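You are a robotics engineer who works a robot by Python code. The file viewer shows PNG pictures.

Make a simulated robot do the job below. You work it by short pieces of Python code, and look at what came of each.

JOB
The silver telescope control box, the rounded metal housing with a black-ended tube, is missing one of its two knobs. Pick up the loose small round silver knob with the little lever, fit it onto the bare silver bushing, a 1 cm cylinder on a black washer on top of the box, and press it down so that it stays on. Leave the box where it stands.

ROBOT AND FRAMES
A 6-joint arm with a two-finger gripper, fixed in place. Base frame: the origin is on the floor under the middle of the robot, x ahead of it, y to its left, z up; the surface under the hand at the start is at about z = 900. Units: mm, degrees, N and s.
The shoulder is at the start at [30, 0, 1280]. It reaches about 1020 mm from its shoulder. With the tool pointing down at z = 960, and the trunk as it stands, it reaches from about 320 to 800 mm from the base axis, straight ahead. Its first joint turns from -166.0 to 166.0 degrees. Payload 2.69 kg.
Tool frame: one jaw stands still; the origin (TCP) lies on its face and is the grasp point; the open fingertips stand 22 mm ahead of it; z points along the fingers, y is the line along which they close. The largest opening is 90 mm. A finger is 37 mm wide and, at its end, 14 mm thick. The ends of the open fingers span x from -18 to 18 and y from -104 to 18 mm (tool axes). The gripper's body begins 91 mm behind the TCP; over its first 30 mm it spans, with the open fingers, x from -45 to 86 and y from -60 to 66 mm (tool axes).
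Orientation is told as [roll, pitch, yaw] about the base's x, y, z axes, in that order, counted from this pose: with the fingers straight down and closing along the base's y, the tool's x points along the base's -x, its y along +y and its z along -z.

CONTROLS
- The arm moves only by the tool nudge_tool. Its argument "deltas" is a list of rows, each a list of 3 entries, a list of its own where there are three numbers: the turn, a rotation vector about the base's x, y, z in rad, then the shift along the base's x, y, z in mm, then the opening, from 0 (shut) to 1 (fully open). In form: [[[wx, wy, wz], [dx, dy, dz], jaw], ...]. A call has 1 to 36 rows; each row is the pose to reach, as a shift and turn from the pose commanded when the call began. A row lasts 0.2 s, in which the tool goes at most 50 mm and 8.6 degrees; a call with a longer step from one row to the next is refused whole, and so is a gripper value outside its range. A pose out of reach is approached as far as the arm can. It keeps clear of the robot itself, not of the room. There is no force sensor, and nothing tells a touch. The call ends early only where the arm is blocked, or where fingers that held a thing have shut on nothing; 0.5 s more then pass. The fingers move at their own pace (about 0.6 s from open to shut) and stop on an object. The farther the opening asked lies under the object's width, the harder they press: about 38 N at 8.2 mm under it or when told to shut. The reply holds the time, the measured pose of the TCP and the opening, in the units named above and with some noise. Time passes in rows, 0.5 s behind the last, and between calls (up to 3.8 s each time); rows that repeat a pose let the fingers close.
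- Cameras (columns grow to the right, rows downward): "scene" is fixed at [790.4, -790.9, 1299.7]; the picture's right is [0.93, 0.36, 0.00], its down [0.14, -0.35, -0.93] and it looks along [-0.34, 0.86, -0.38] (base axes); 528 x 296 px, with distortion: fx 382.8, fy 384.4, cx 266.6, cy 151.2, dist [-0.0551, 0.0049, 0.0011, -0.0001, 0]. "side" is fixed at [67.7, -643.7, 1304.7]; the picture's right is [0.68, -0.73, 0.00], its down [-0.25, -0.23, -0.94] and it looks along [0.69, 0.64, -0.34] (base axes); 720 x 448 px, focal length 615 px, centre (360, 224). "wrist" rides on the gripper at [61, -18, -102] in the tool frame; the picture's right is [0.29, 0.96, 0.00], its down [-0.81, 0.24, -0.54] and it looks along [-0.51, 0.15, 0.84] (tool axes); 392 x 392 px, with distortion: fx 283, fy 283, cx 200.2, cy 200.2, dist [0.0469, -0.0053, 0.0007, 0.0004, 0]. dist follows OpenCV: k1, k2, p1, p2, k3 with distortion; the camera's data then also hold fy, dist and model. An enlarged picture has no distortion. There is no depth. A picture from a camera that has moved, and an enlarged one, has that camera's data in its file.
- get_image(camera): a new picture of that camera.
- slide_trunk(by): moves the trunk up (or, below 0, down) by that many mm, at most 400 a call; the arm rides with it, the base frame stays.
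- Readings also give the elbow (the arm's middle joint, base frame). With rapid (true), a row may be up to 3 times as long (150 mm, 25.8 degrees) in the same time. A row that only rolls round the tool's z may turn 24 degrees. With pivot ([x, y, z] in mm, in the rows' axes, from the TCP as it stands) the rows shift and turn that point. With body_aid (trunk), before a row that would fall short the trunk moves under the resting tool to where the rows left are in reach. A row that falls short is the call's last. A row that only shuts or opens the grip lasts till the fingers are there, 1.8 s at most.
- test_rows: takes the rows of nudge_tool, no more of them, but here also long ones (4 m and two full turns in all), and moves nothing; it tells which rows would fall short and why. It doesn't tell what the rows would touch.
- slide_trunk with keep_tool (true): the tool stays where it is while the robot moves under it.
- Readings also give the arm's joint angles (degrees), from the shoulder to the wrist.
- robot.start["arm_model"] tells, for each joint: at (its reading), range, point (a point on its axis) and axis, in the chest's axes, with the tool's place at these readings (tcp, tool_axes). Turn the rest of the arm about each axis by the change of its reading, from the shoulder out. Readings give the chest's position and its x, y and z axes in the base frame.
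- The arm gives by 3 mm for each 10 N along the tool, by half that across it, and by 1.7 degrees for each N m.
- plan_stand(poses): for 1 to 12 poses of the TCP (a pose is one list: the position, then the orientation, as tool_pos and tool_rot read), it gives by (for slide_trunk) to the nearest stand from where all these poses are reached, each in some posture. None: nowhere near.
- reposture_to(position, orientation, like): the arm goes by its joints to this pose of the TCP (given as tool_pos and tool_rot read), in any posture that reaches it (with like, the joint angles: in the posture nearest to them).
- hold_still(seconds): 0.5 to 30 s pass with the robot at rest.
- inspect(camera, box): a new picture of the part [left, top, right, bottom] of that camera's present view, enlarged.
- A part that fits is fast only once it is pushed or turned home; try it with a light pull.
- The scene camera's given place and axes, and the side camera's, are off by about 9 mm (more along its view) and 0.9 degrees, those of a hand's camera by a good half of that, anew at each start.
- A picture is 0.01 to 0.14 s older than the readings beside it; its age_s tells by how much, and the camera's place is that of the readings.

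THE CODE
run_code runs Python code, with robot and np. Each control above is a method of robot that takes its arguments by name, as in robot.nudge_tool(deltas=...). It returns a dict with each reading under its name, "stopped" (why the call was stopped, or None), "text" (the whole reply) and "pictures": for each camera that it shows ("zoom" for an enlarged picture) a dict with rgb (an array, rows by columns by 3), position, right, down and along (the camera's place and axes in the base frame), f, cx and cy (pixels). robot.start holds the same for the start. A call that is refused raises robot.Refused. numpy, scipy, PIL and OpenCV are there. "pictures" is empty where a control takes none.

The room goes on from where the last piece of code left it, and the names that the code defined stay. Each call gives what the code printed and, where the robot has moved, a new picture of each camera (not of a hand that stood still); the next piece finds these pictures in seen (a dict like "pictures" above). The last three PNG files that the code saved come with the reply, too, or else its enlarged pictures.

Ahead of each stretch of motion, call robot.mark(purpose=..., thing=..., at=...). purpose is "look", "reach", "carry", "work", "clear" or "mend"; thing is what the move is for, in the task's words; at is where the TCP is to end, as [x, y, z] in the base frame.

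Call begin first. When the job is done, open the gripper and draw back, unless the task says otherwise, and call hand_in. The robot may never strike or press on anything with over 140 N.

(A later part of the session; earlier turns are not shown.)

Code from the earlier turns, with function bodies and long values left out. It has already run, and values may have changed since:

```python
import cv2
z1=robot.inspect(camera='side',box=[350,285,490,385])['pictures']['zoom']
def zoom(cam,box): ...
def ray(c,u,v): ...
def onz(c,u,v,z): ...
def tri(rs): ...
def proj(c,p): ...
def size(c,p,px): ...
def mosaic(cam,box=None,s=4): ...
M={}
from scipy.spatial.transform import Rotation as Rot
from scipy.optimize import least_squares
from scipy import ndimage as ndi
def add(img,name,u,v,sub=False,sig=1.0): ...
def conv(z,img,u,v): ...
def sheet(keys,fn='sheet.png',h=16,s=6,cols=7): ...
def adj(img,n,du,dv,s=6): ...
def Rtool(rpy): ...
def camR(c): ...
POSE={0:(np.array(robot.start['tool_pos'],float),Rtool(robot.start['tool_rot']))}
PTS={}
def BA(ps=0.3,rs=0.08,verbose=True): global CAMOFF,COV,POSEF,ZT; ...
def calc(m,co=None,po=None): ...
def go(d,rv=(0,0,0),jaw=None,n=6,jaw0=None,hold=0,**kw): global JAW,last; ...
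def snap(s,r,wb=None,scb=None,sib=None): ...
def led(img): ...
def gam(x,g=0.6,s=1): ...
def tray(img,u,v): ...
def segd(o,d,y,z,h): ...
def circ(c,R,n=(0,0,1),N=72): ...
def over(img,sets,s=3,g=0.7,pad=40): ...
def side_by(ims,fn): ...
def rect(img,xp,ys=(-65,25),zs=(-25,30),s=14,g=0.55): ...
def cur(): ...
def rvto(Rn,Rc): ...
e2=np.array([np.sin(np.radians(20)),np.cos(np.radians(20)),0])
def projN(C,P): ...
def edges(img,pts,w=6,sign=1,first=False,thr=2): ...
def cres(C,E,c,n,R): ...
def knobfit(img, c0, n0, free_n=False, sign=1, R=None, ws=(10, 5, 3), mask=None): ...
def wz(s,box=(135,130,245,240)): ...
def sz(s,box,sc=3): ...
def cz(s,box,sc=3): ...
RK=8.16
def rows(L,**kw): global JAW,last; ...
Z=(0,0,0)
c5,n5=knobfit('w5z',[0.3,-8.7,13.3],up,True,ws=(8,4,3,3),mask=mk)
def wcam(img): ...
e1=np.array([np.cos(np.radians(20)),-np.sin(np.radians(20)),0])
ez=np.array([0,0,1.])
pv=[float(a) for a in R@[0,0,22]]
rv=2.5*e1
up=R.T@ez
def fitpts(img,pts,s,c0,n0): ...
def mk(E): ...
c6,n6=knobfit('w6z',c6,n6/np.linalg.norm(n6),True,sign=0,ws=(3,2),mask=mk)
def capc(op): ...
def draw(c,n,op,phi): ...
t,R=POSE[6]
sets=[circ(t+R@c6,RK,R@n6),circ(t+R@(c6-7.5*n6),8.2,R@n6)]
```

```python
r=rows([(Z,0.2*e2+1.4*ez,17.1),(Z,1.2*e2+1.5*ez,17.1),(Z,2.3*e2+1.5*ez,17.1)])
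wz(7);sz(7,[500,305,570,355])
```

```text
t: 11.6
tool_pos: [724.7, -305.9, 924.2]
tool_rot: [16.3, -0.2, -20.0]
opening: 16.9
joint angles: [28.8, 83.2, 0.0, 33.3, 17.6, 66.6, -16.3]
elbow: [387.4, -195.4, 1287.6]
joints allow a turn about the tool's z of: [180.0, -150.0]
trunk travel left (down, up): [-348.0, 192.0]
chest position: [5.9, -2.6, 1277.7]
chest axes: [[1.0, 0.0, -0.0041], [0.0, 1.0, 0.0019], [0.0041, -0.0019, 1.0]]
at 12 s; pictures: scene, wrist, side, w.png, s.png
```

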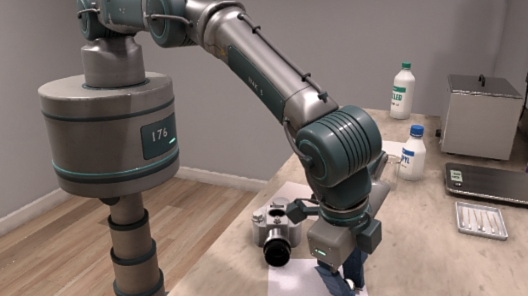

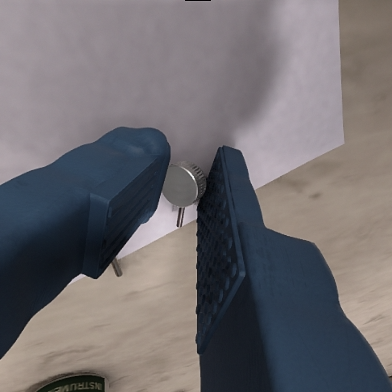

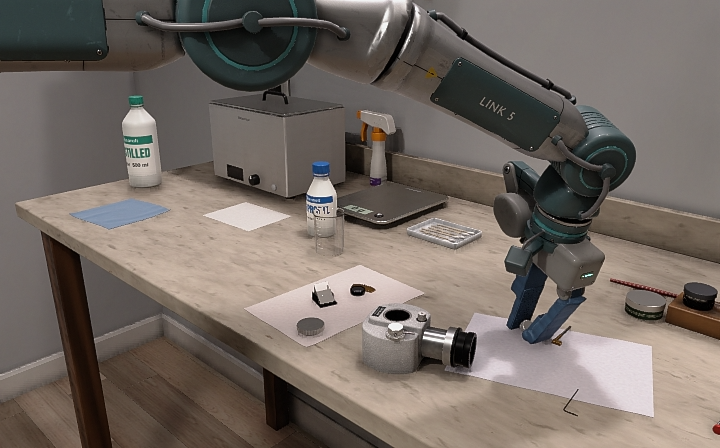

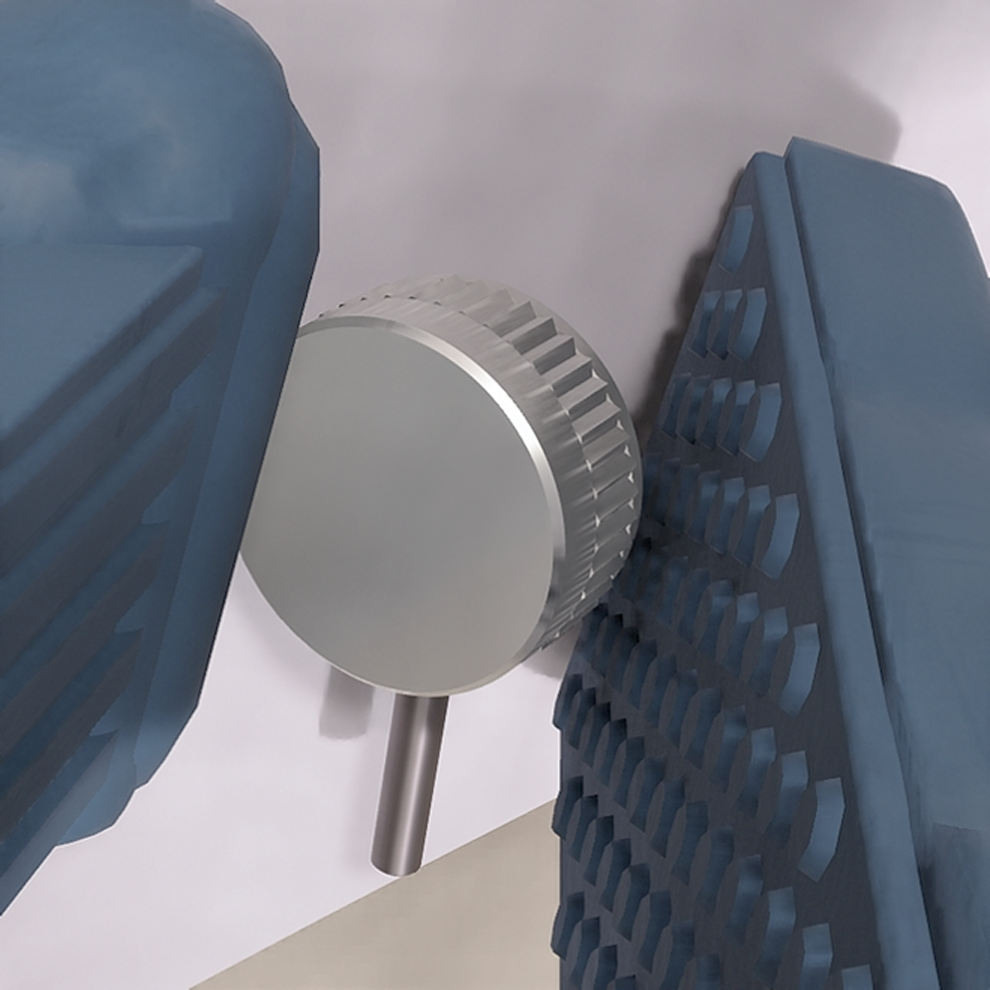

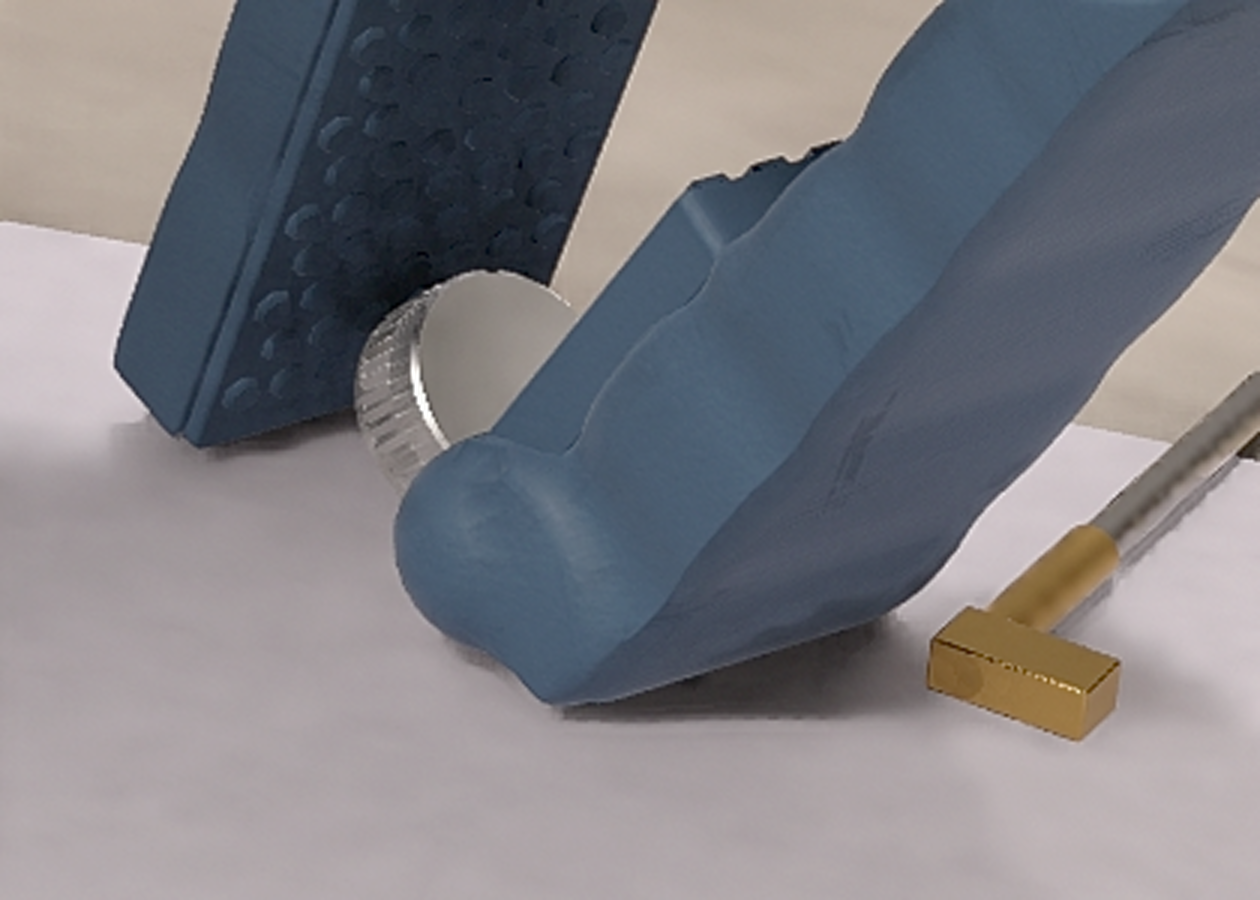

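```python
c7,n7=fitpts('w7z',[(300,340),(360,327),(440,352),(520,440),(553,540),(532,630),(480,683),(425,692),(340,672),(278,620),(243,552)],1.5,c6,n6)
c7,n7=knobfit('w7z',c7,n7,True,sign=0,ws=(3,2),mask=mk);print(n7,np.degrees(np.arctan2(n7[1],-n7[2])))
side_by([draw(c6,n6,16.9,16.4),draw(c7,n7,17.1,16.4)],'a.png')
```

```text
man [ -0.34 -11.84   8.91   4.02  -0.75] [-0.    0.03  0.02 -0.11  0.08 -0.    0.06 -0.14  0.03  0.12 -0.1 ]
w7z c [  0.02 -11.96   8.43] dn [1.43 1.69] 128 mad 0.00639536121244344
[-0.02 -0.48 -0.87] -29.003802453783145
4 [[-10.0, 16.9], [-20.7, 3.7], [-14.9, -1.0], [-4.2, 12.1]] [-27.04   5.82]
4 [[-9.0, 15.6], [-20.9, 3.5], [-15.6, -1.8], [-3.7, 10.3]] [-27.22   5.71]
at 12 s; pictures: a.png
```

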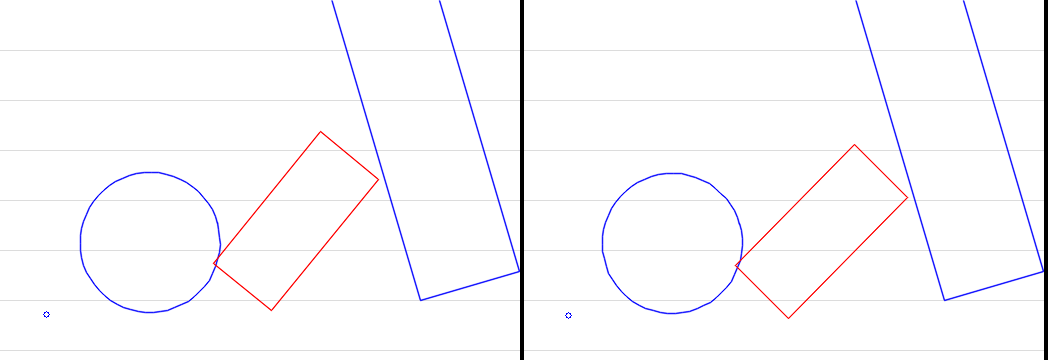

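```python
r=rows([(Z,0.1*e2+1.3*ez,17.1),(Z,0.8*e2+1.5*ez,20.2),(Z,2.1*e2+1.5*ez,20.2)])
wz(8);sz(8,[500,305,570,355])
```

```text
t: 12.7
tool_pos: [724.4, -305.0, 925.8]
tool_rot: [16.3, -0.1, -20.0]
opening: 19.5
joint angles: [28.7, 83.2, 0.0, 33.0, 17.6, 67.0, -16.2]
elbow: [387.4, -195.4, 1287.6]
joints allow a turn about the tool's z of: [180.0, -150.0]
trunk travel left (down, up): [-348.0, 192.0]
chest position: [5.9, -2.6, 1277.7]
chest axes: [[1.0, 0.0, -0.0041], [0.0, 1.0, 0.002], [0.0041, -0.002, 1.0]]
at 13 s; pictures: scene, wrist, side, w.png, s.png
```

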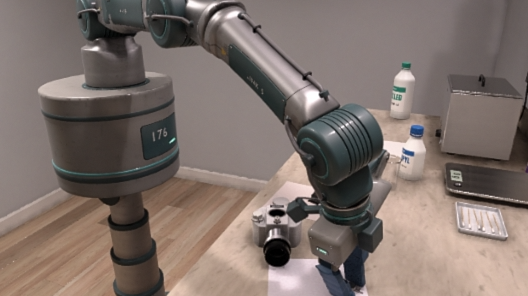

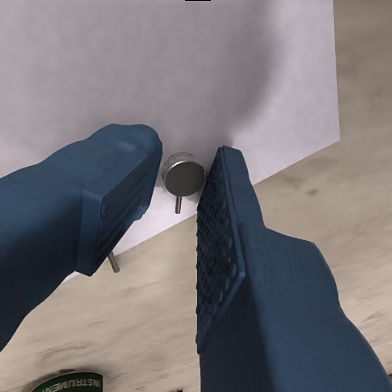

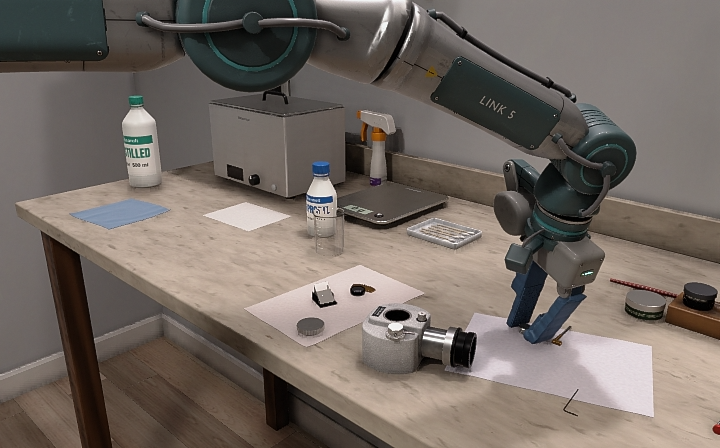

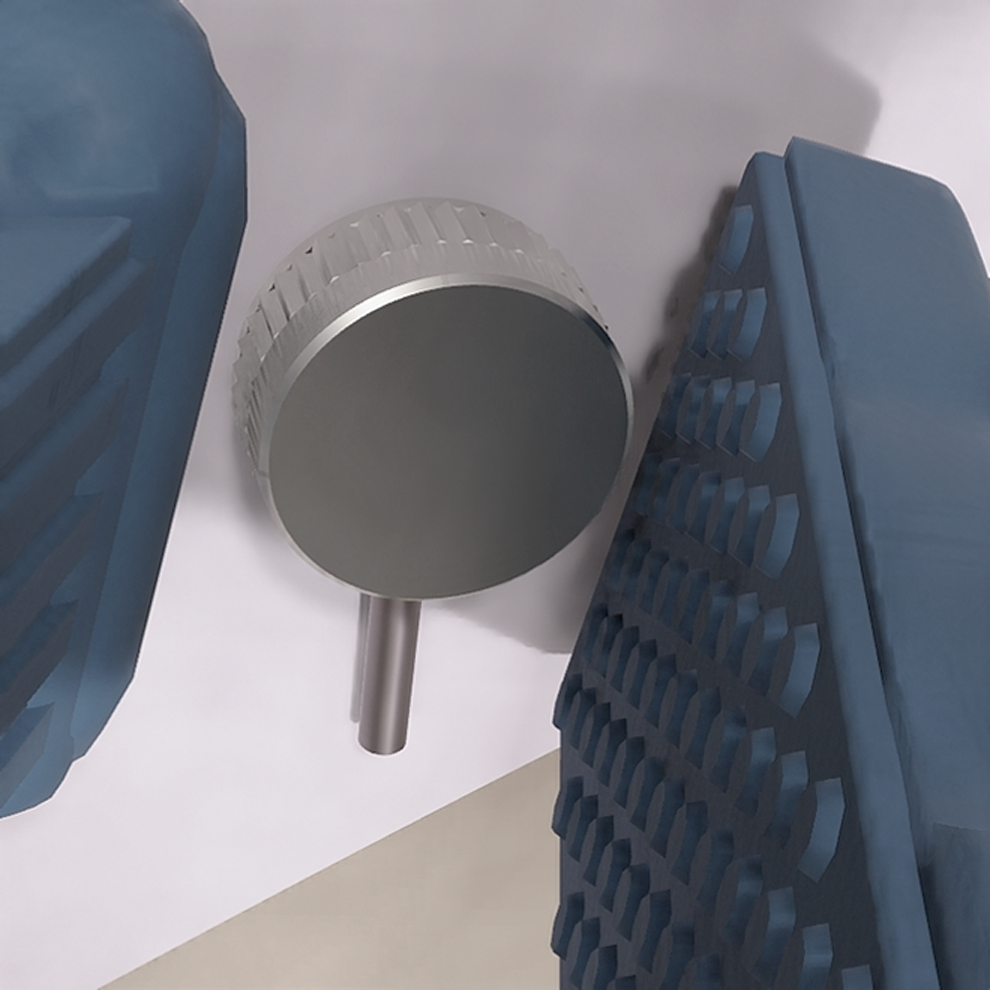

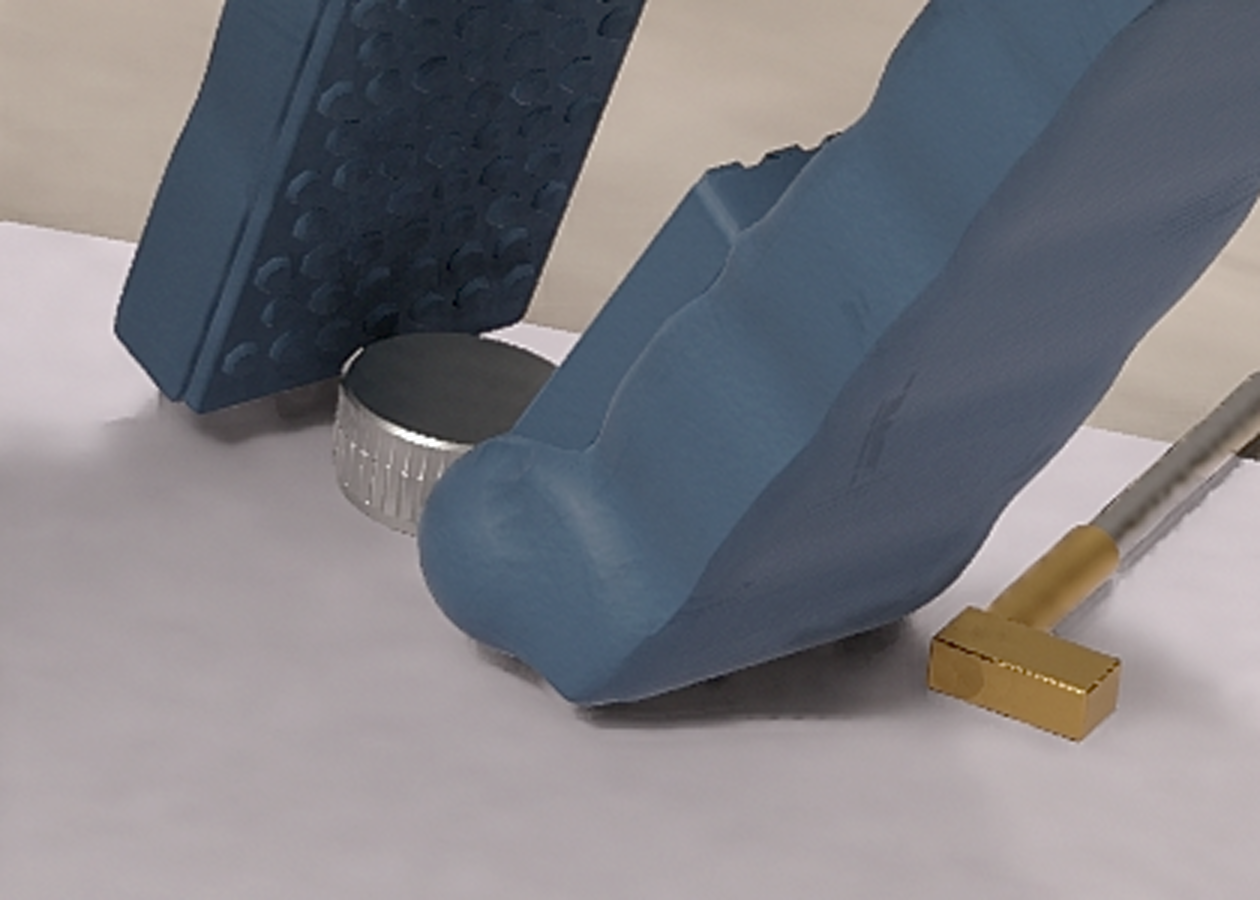

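```python
t,R=cur();up=R.T@ez
c8,n8=knobfit('w8z',[0.3,-9.3,14.6],up,True,ws=(14,8,4,3));print(n8,np.degrees(np.arctan2(n8[1],-n8[2])))
side_by([draw(c8,n8,19.9,16.4)],'a.png')
POSEF[8]=POSE[8]
sets=[circ(t+R@c8,RK,R@n8),circ(t+R@(c8-7.5*n8),8.5,R@n8),circ(t+R@(c8-.4*n8),8.55,R@n8)]
side_by([over('w8z',sets,3,pad=20),over('si8z',sets,5,pad=10)],'b.png')
```

```text
w8z c [ 0.6  -9.36 14.54] dn [-0.02 -0.09] 171 mad 0.0074524673255300655
[-0.    0.28 -0.96] 16.277664862226775
4 [[-2.2, 4.4], [-19.2, 4.4], [-19.2, -3.1], [-2.2, -3.1]] [-29.72   4.27]
at 13 s; pictures: a.png, b.png
```

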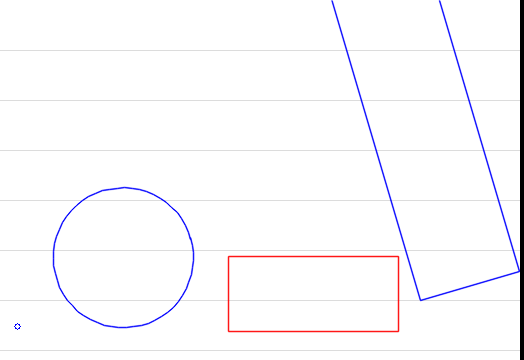

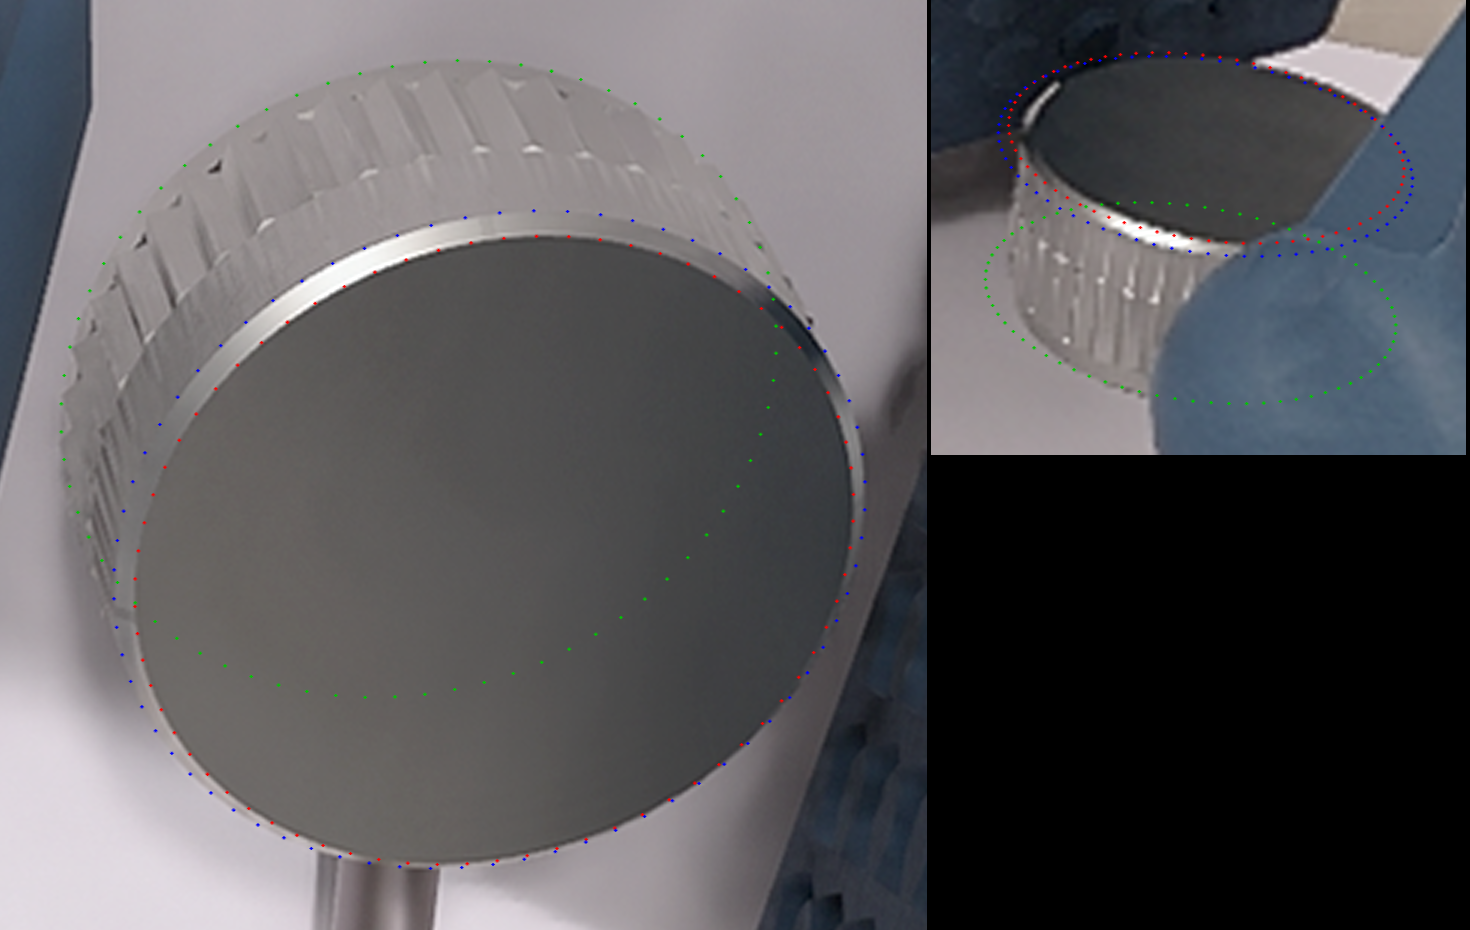

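```python
robot.mark(purpose='reach',thing='loose small round silver knob with the little lever',at=[724.8,-304.3,923.2])
r=rows([(Z,0.3*e2-0.5*ez,17.1),(Z,0.5*e2-2.1*ez,17.1)])
wz(9);sz(9,[500,305,570,355])
c9,n9=knobfit('w9z',[0.6,-9.3,12.4],n8,True,ws=(14,8,4,3));print(n9,np.degrees(np.arctan2(n9[1],-n9[2])))
side_by([draw(c9,n9,16.9,16.4)],'a.png')
```

```text
t: 13.6
tool_pos: [724.6, -304.4, 923.7]
tool_rot: [16.4, 0.0, -20.0]
opening: 16.9
joint angles: [28.7, 83.6, 0.0, 32.6, 17.6, 67.1, -16.1]
elbow: [386.3, -196.6, 1286.4]
joints allow a turn about the tool's z of: [180.0, -150.0]
trunk travel left (down, up): [-348.0, 192.0]
chest position: [5.9, -2.7, 1277.7]
chest axes: [[1.0, 0.0, -0.0041], [0.0, 1.0, 0.002], [0.0041, -0.002, 1.0]]
w9z c [ 0.33 -9.1  12.52] dn [ 0.17 -0.18] 147 mad 0.007409072702650121
[ 0.    0.28 -0.96] 16.44307343758417
4 [[-2.6, 6.4], [-19.6, 6.4], [-19.6, -1.1], [-2.6, -1.1]] [-27.04   5.82]
at 14 s; pictures: scene, wrist, side, w.png, s.png, a.png
```

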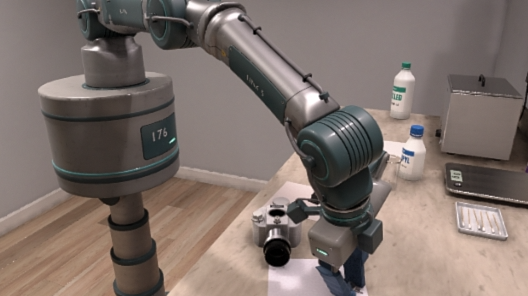

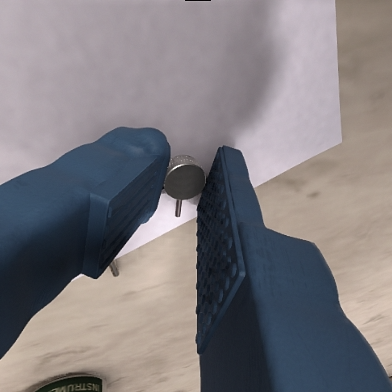

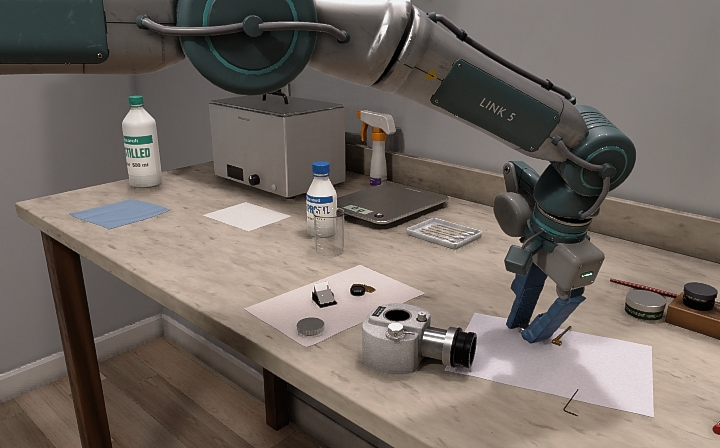

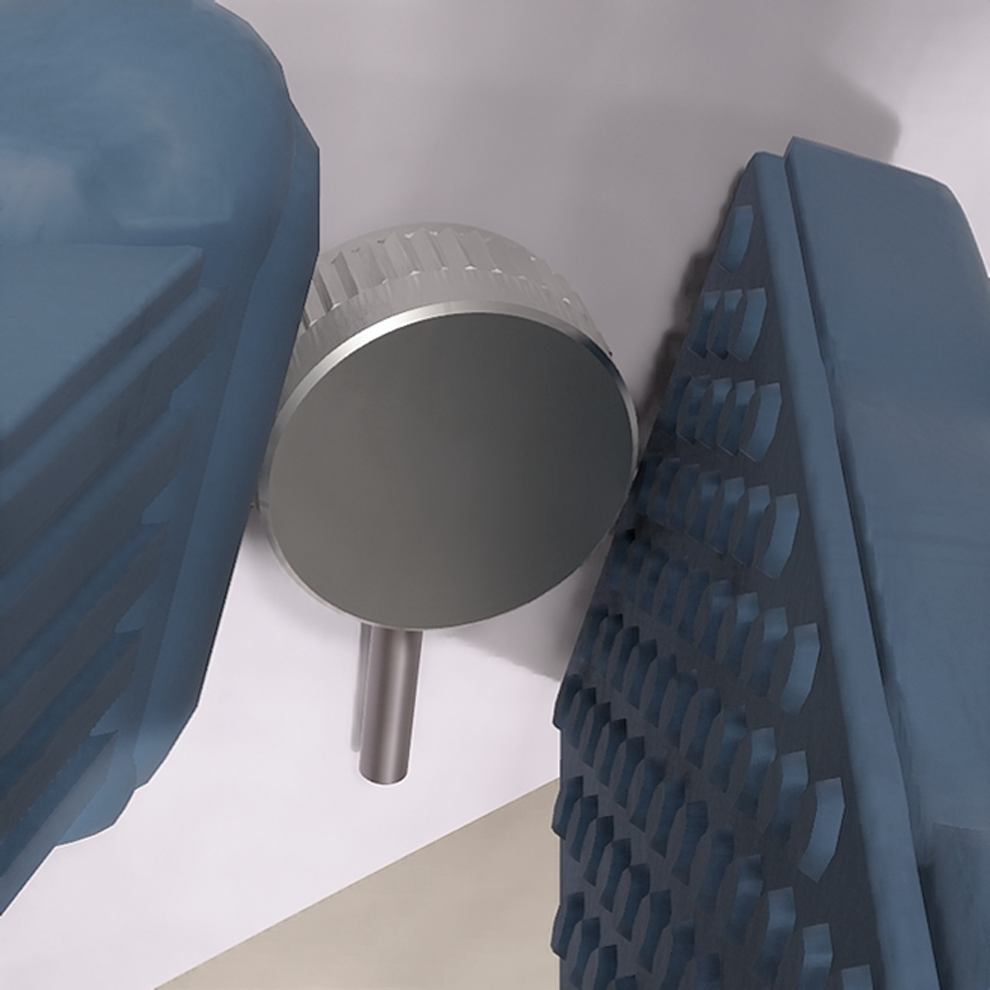

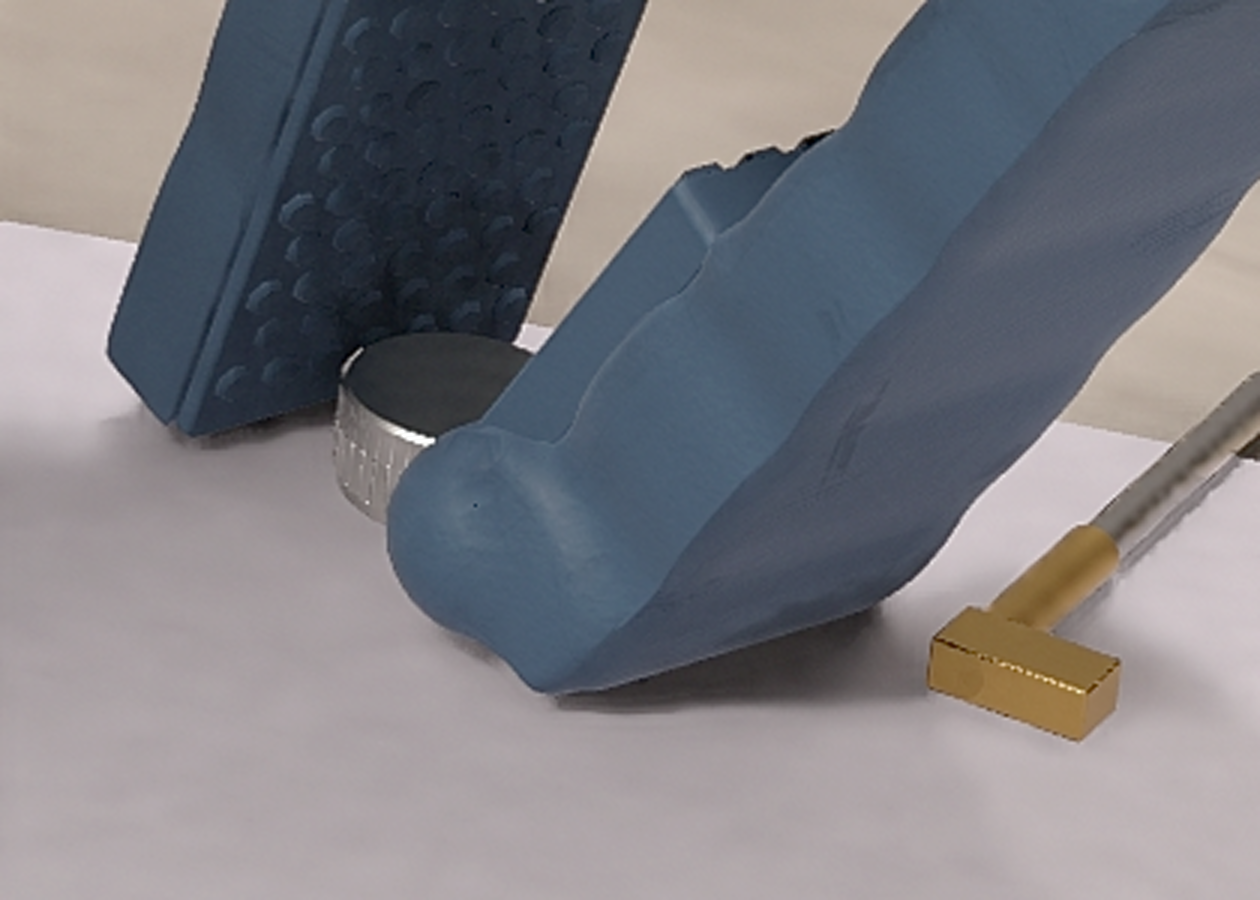

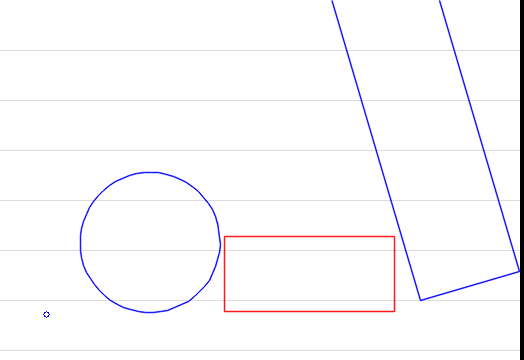

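```python
r=rows([(Z,-0.5*ez,17.1),(Z,-0.6*ez,14.0),(Z,-0.6*ez,14.0)])
wz(10);sz(10,[500,305,570,355])
def jawline(img):
    a=M[img]['rgb'].astype(float);b=a[...,2]-a[...,0];out=[]
    for v in (250,400):
        row=ndi.gaussian_filter1d(b[v-2:v+3].mean(0),1);u=np.argmax(row[40:]<12)+40;out.append((u,v))
    return out
def jawop(img):
    o=[]
    for u,v in jawline(img):
        r_=ray(wcam(img),u,v);o.append(least_squares(lambda x:segd(*r_,*capc(x[0])[0],11.5)-7,[25.]).x[0])
    return np.array(o)
def jmask(img):
    (u0,v0),(u1,v1)=jawline(img)
    return lambda E:(E[:,0]>u0+(E[:,1]-v0)*(u1-u0)/(v1-v0)+7)&(E[:,0]<(650-(E[:,1]*1.5-450)*0.35)/1.5-7)
for i in ('w4z','w5z','w6z','w7z','w8z','w9z','w10z'): print(i,jawop(i))
c10,n10=knobfit('w10z',c9+[0,.7,-.5],n8,True,ws=(14,8,4,3),mask=jmask('w10z'));print(n10,np.degrees(np.arctan2(n10[1],-n10[2])))
side_by([draw(c10,n10,jawop('w10z').mean(),16.4)],'a.png')
```

```text
t: 14.2
tool_pos: [725.5, -303.8, 922.9]
tool_rot: [16.4, 0.1, -20.0]
opening: 15.1
joint angles: [28.7, 83.8, 0.0, 32.2, 17.6, 67.3, -16.0]
elbow: [388.4, -198.3, 1285.9]
joints allow a turn about the tool's z of: [180.0, -150.0]
trunk travel left (down, up): [-348.0, 192.0]
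chest position: [5.9, -2.6, 1277.7]
chest axes: [[1.0, 0.0, -0.004], [0.0, 1.0, 0.002], [0.004, -0.002, 1.0]]
w4z [21.93 21.87]
w5z [11.7  11.75]
w6z [16.61 16.63]
w7z [16.73 16.82]
w8z [19.79 19.86]
w9z [16.73 16.82]
w10z [15.   15.11]
w10z c [ 0.49 -8.2  11.64] dn [1.76 0.37] 114 mad 0.011257660456255536
[-0.01  0.31 -0.95] 18.035543402348726
4 [[-1.9, 7.3], [-18.9, 7.8], [-19.2, 0.3], [-2.2, -0.2]] [-25.41   6.82]
at 14 s; pictures: scene, wrist, side, w.png, s.png, a.png
```

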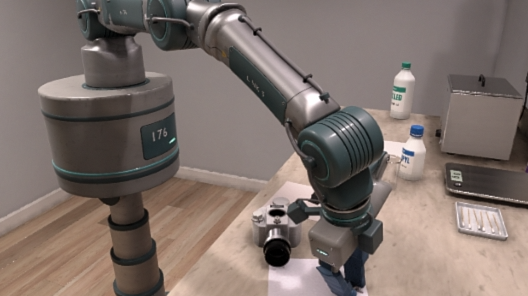

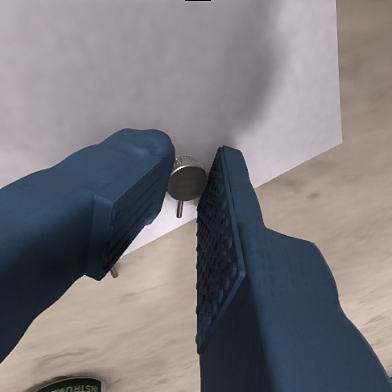

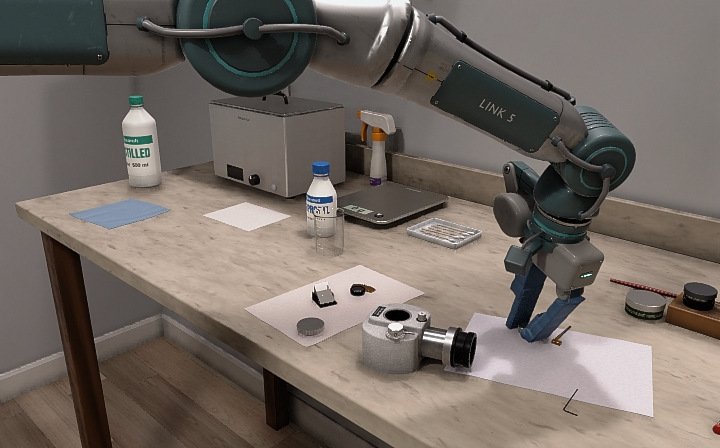

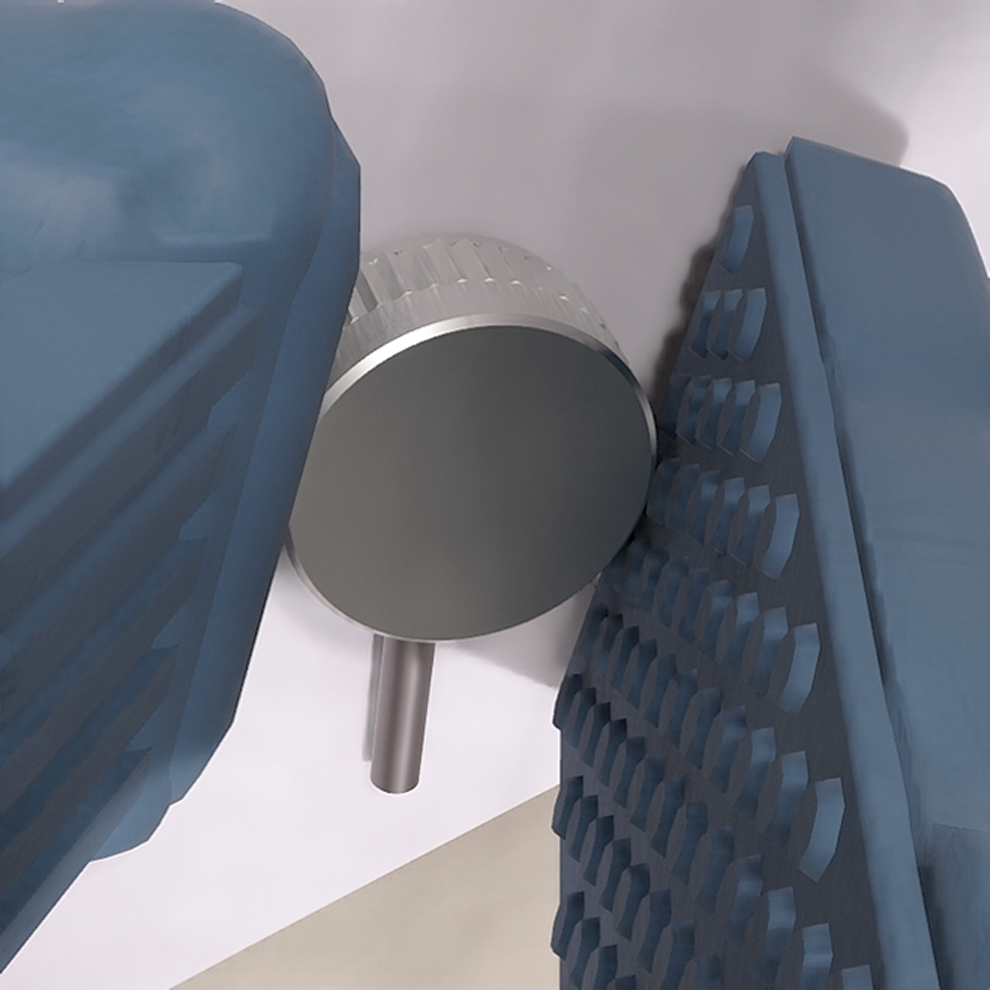

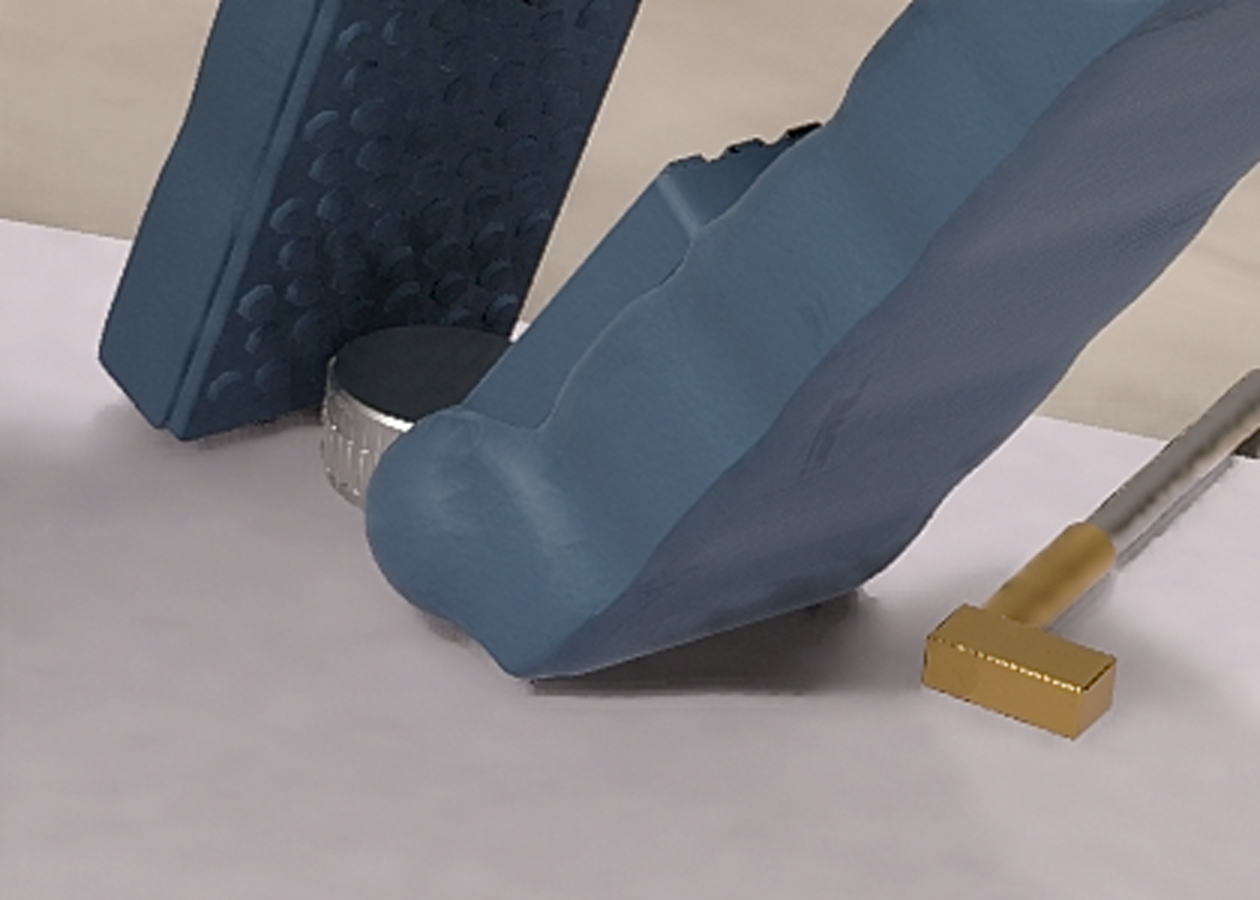

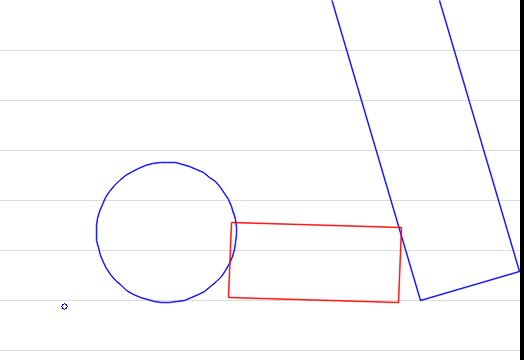

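```python
robot.mark(purpose='carry',thing='small round silver knob, to the bare bushing on the box',at=[581,-245,985])
r=rows([(Z,2*ez,14.0),(Z,6*ez,14.0)])
wz(11);sz(11,[500,300,570,350])
c11,n11=knobfit('w11z',c10,n10,True,ws=(14,8,4,3),mask=jmask('w11z'));print(n11,np.degrees(np.arctan2(n11[1],-n11[2])),jawop('w11z'))
```

```text
t: 14.9
tool_pos: [724.1, -303.2, 927.7]
tool_rot: [16.4, 0.1, -20.0]
opening: 15.1
joint angles: [28.7, 82.9, 0.0, 33.3, 17.6, 67.2, -16.0]
elbow: [386.7, -197.7, 1291.0]
joints allow a turn about the tool's z of: [180.0, -150.0]
trunk travel left (down, up): [-348.0, 192.0]
chest position: [5.9, -2.6, 1277.8]
chest axes: [[1.0, 0.0, -0.0041], [0.0, 1.0, 0.0019], [0.0041, -0.0019, 1.0]]
w11z c [ 0.4  -8.18 11.78] dn [ 0.13 -0.3 ] 114 mad 0.008320512385132872
[-0.    0.31 -0.95] 18.169415986923237 [15.   15.11]
at 15 s; pictures: scene, wrist, side, w.png, s.png
```

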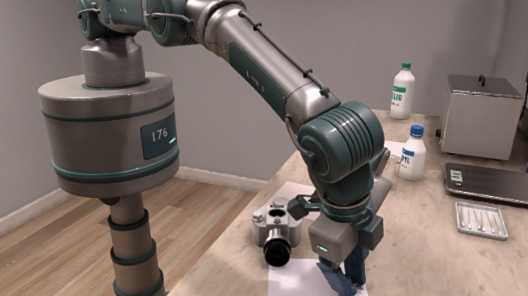

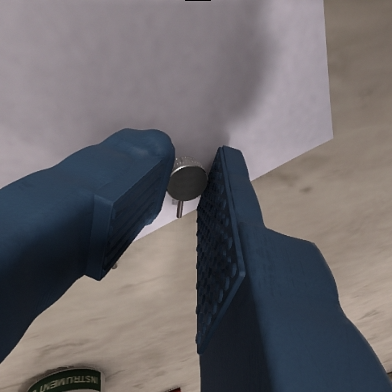

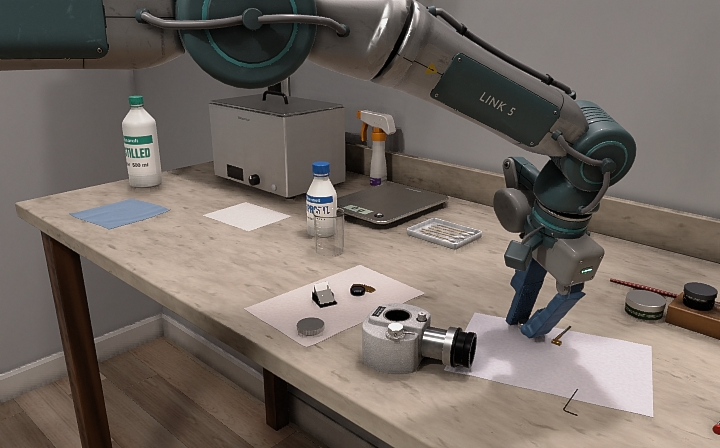

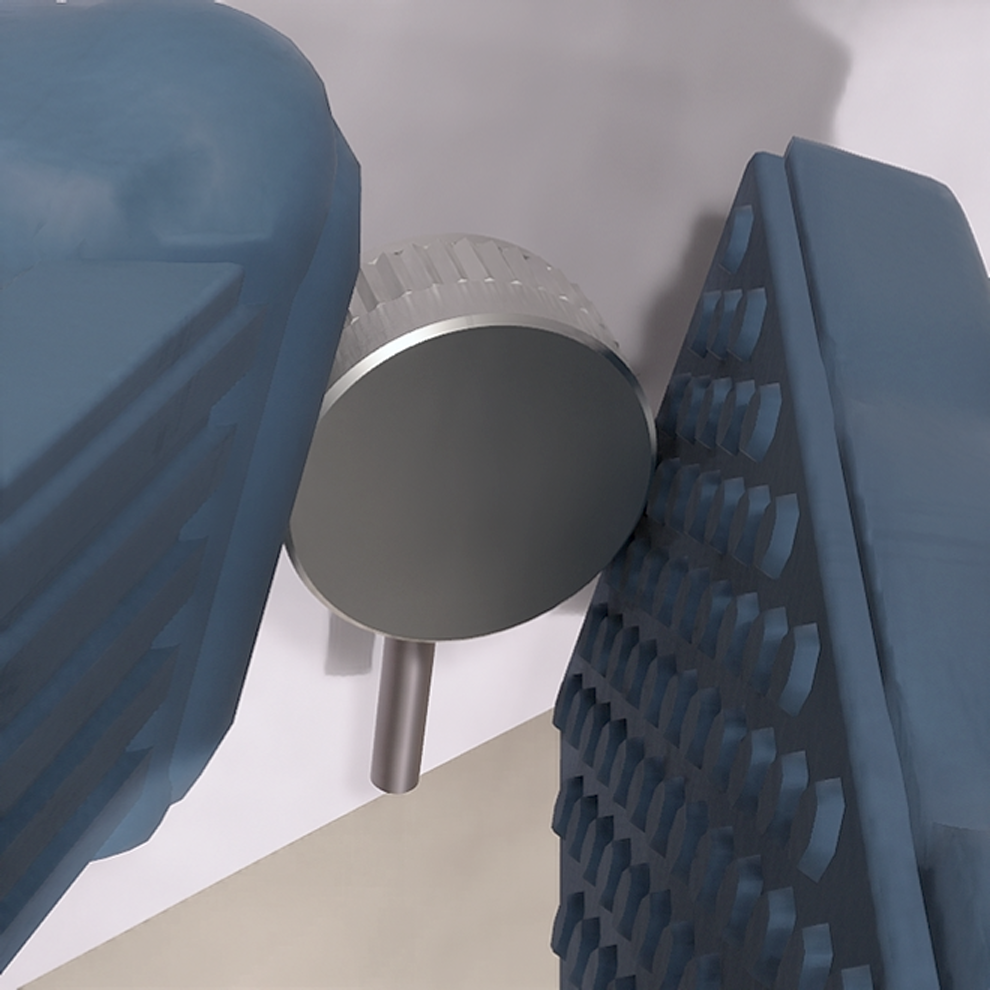

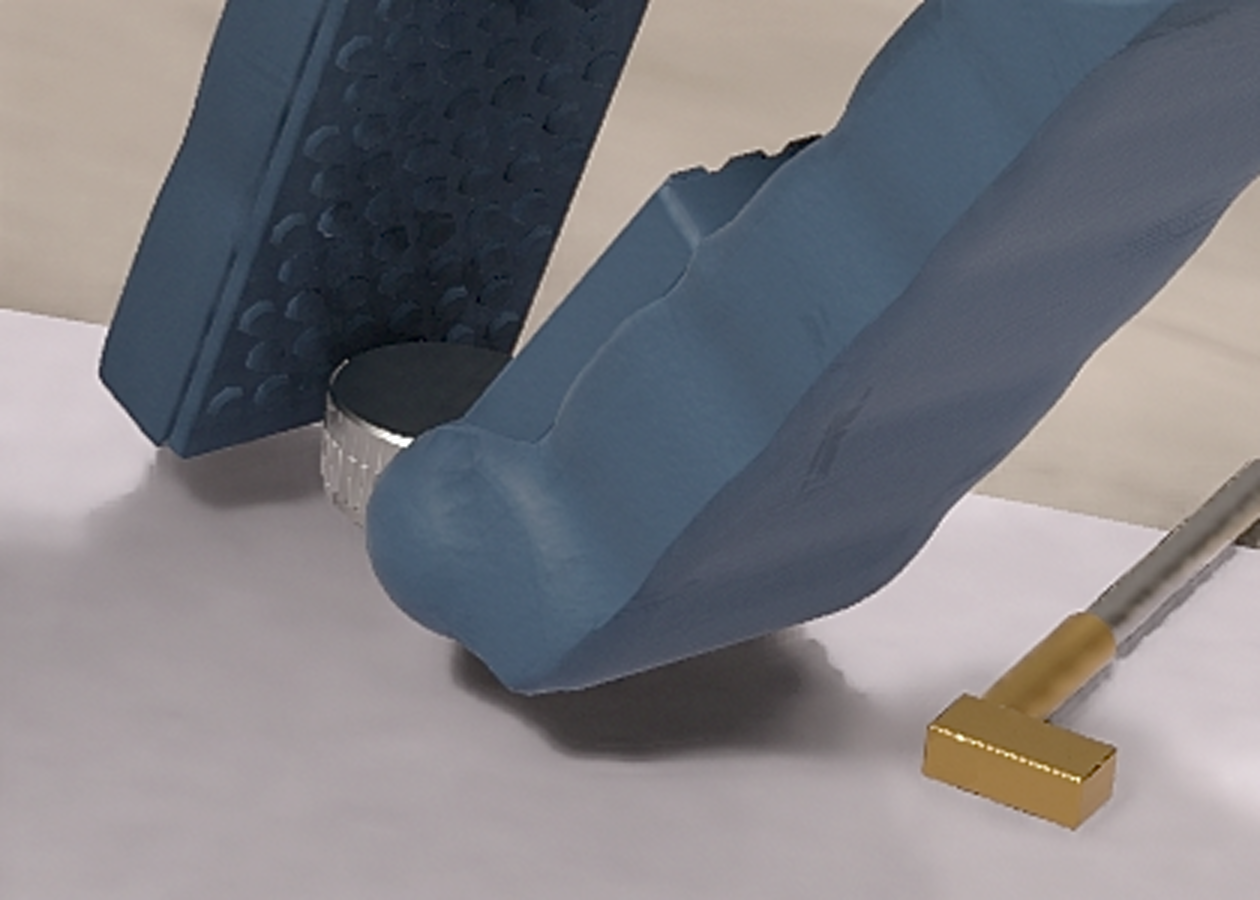

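```python
B=PTS['bush'].copy();bx=PTS['L2']-PTS['L1'];bx[2]=0;bx/=np.linalg.norm(bx);bt_=np.array([bx[1],-bx[0],0]);print('box yaw',np.degrees(np.arctan2(bx[1],bx[0])),B)
M['siB']=mosaic('side',[355,295,485,380],6);M['siB']['stop']=0
M['scB']=mosaic('scene',[245,195,310,272],6);M['scB']['stop']=0
def ring(s,zc,Rr):
    a=np.linspace(0,2*np.pi,60,endpoint=False);return np.array([B[0],B[1],zc])+s*bt_+Rr*(np.outer(np.cos(a),bx)+np.outer(np.sin(a),ez))
Csi=calc(M['si0'])
for nm,top,bot in (('tube',(440,193),(420,328)),('collar',(505,187),(485,360)),('black',(538,190),(510,370))):
    f=lambda x:[abs((np.array([B[0],B[1],x[0]])-o)@(np.cross(d,bt_)/np.linalg.norm(np.cross(d,bt_))))-x[1] for o,d in (ray(Csi,*conv(z1,'si0',*top)),ray(Csi,*conv(z1,'si0',*bot)))]
    x=least_squares(f,[925,20]).x;print(nm,x,x.sum())
sets=[circ(B,4.9),circ(B-[0,0,7.5],4.9),circ(B-[0,0,8.4],6.6),circ(PTS['oknob'],RK),ring(28,926,22),ring(39,926,22)]
side_by([over('siB',sets,2.5,pad=10)],'a.png');side_by([over('w1',sets[:3],6,pad=15),over('scB',sets[:3],8,pad=10),over('siB',sets[:3],6,pad=10)],'b.png')
```

```text
box yaw 20.45166811086179 [ 582.99 -249.55  960.62]
tube [925.07  17.49] 942.5545366015658
collar [925.3   22.06] 947.3591576984231
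black [925.17  23.05] 948.2201362062368
at 15 s; pictures: a.png, b.png
```

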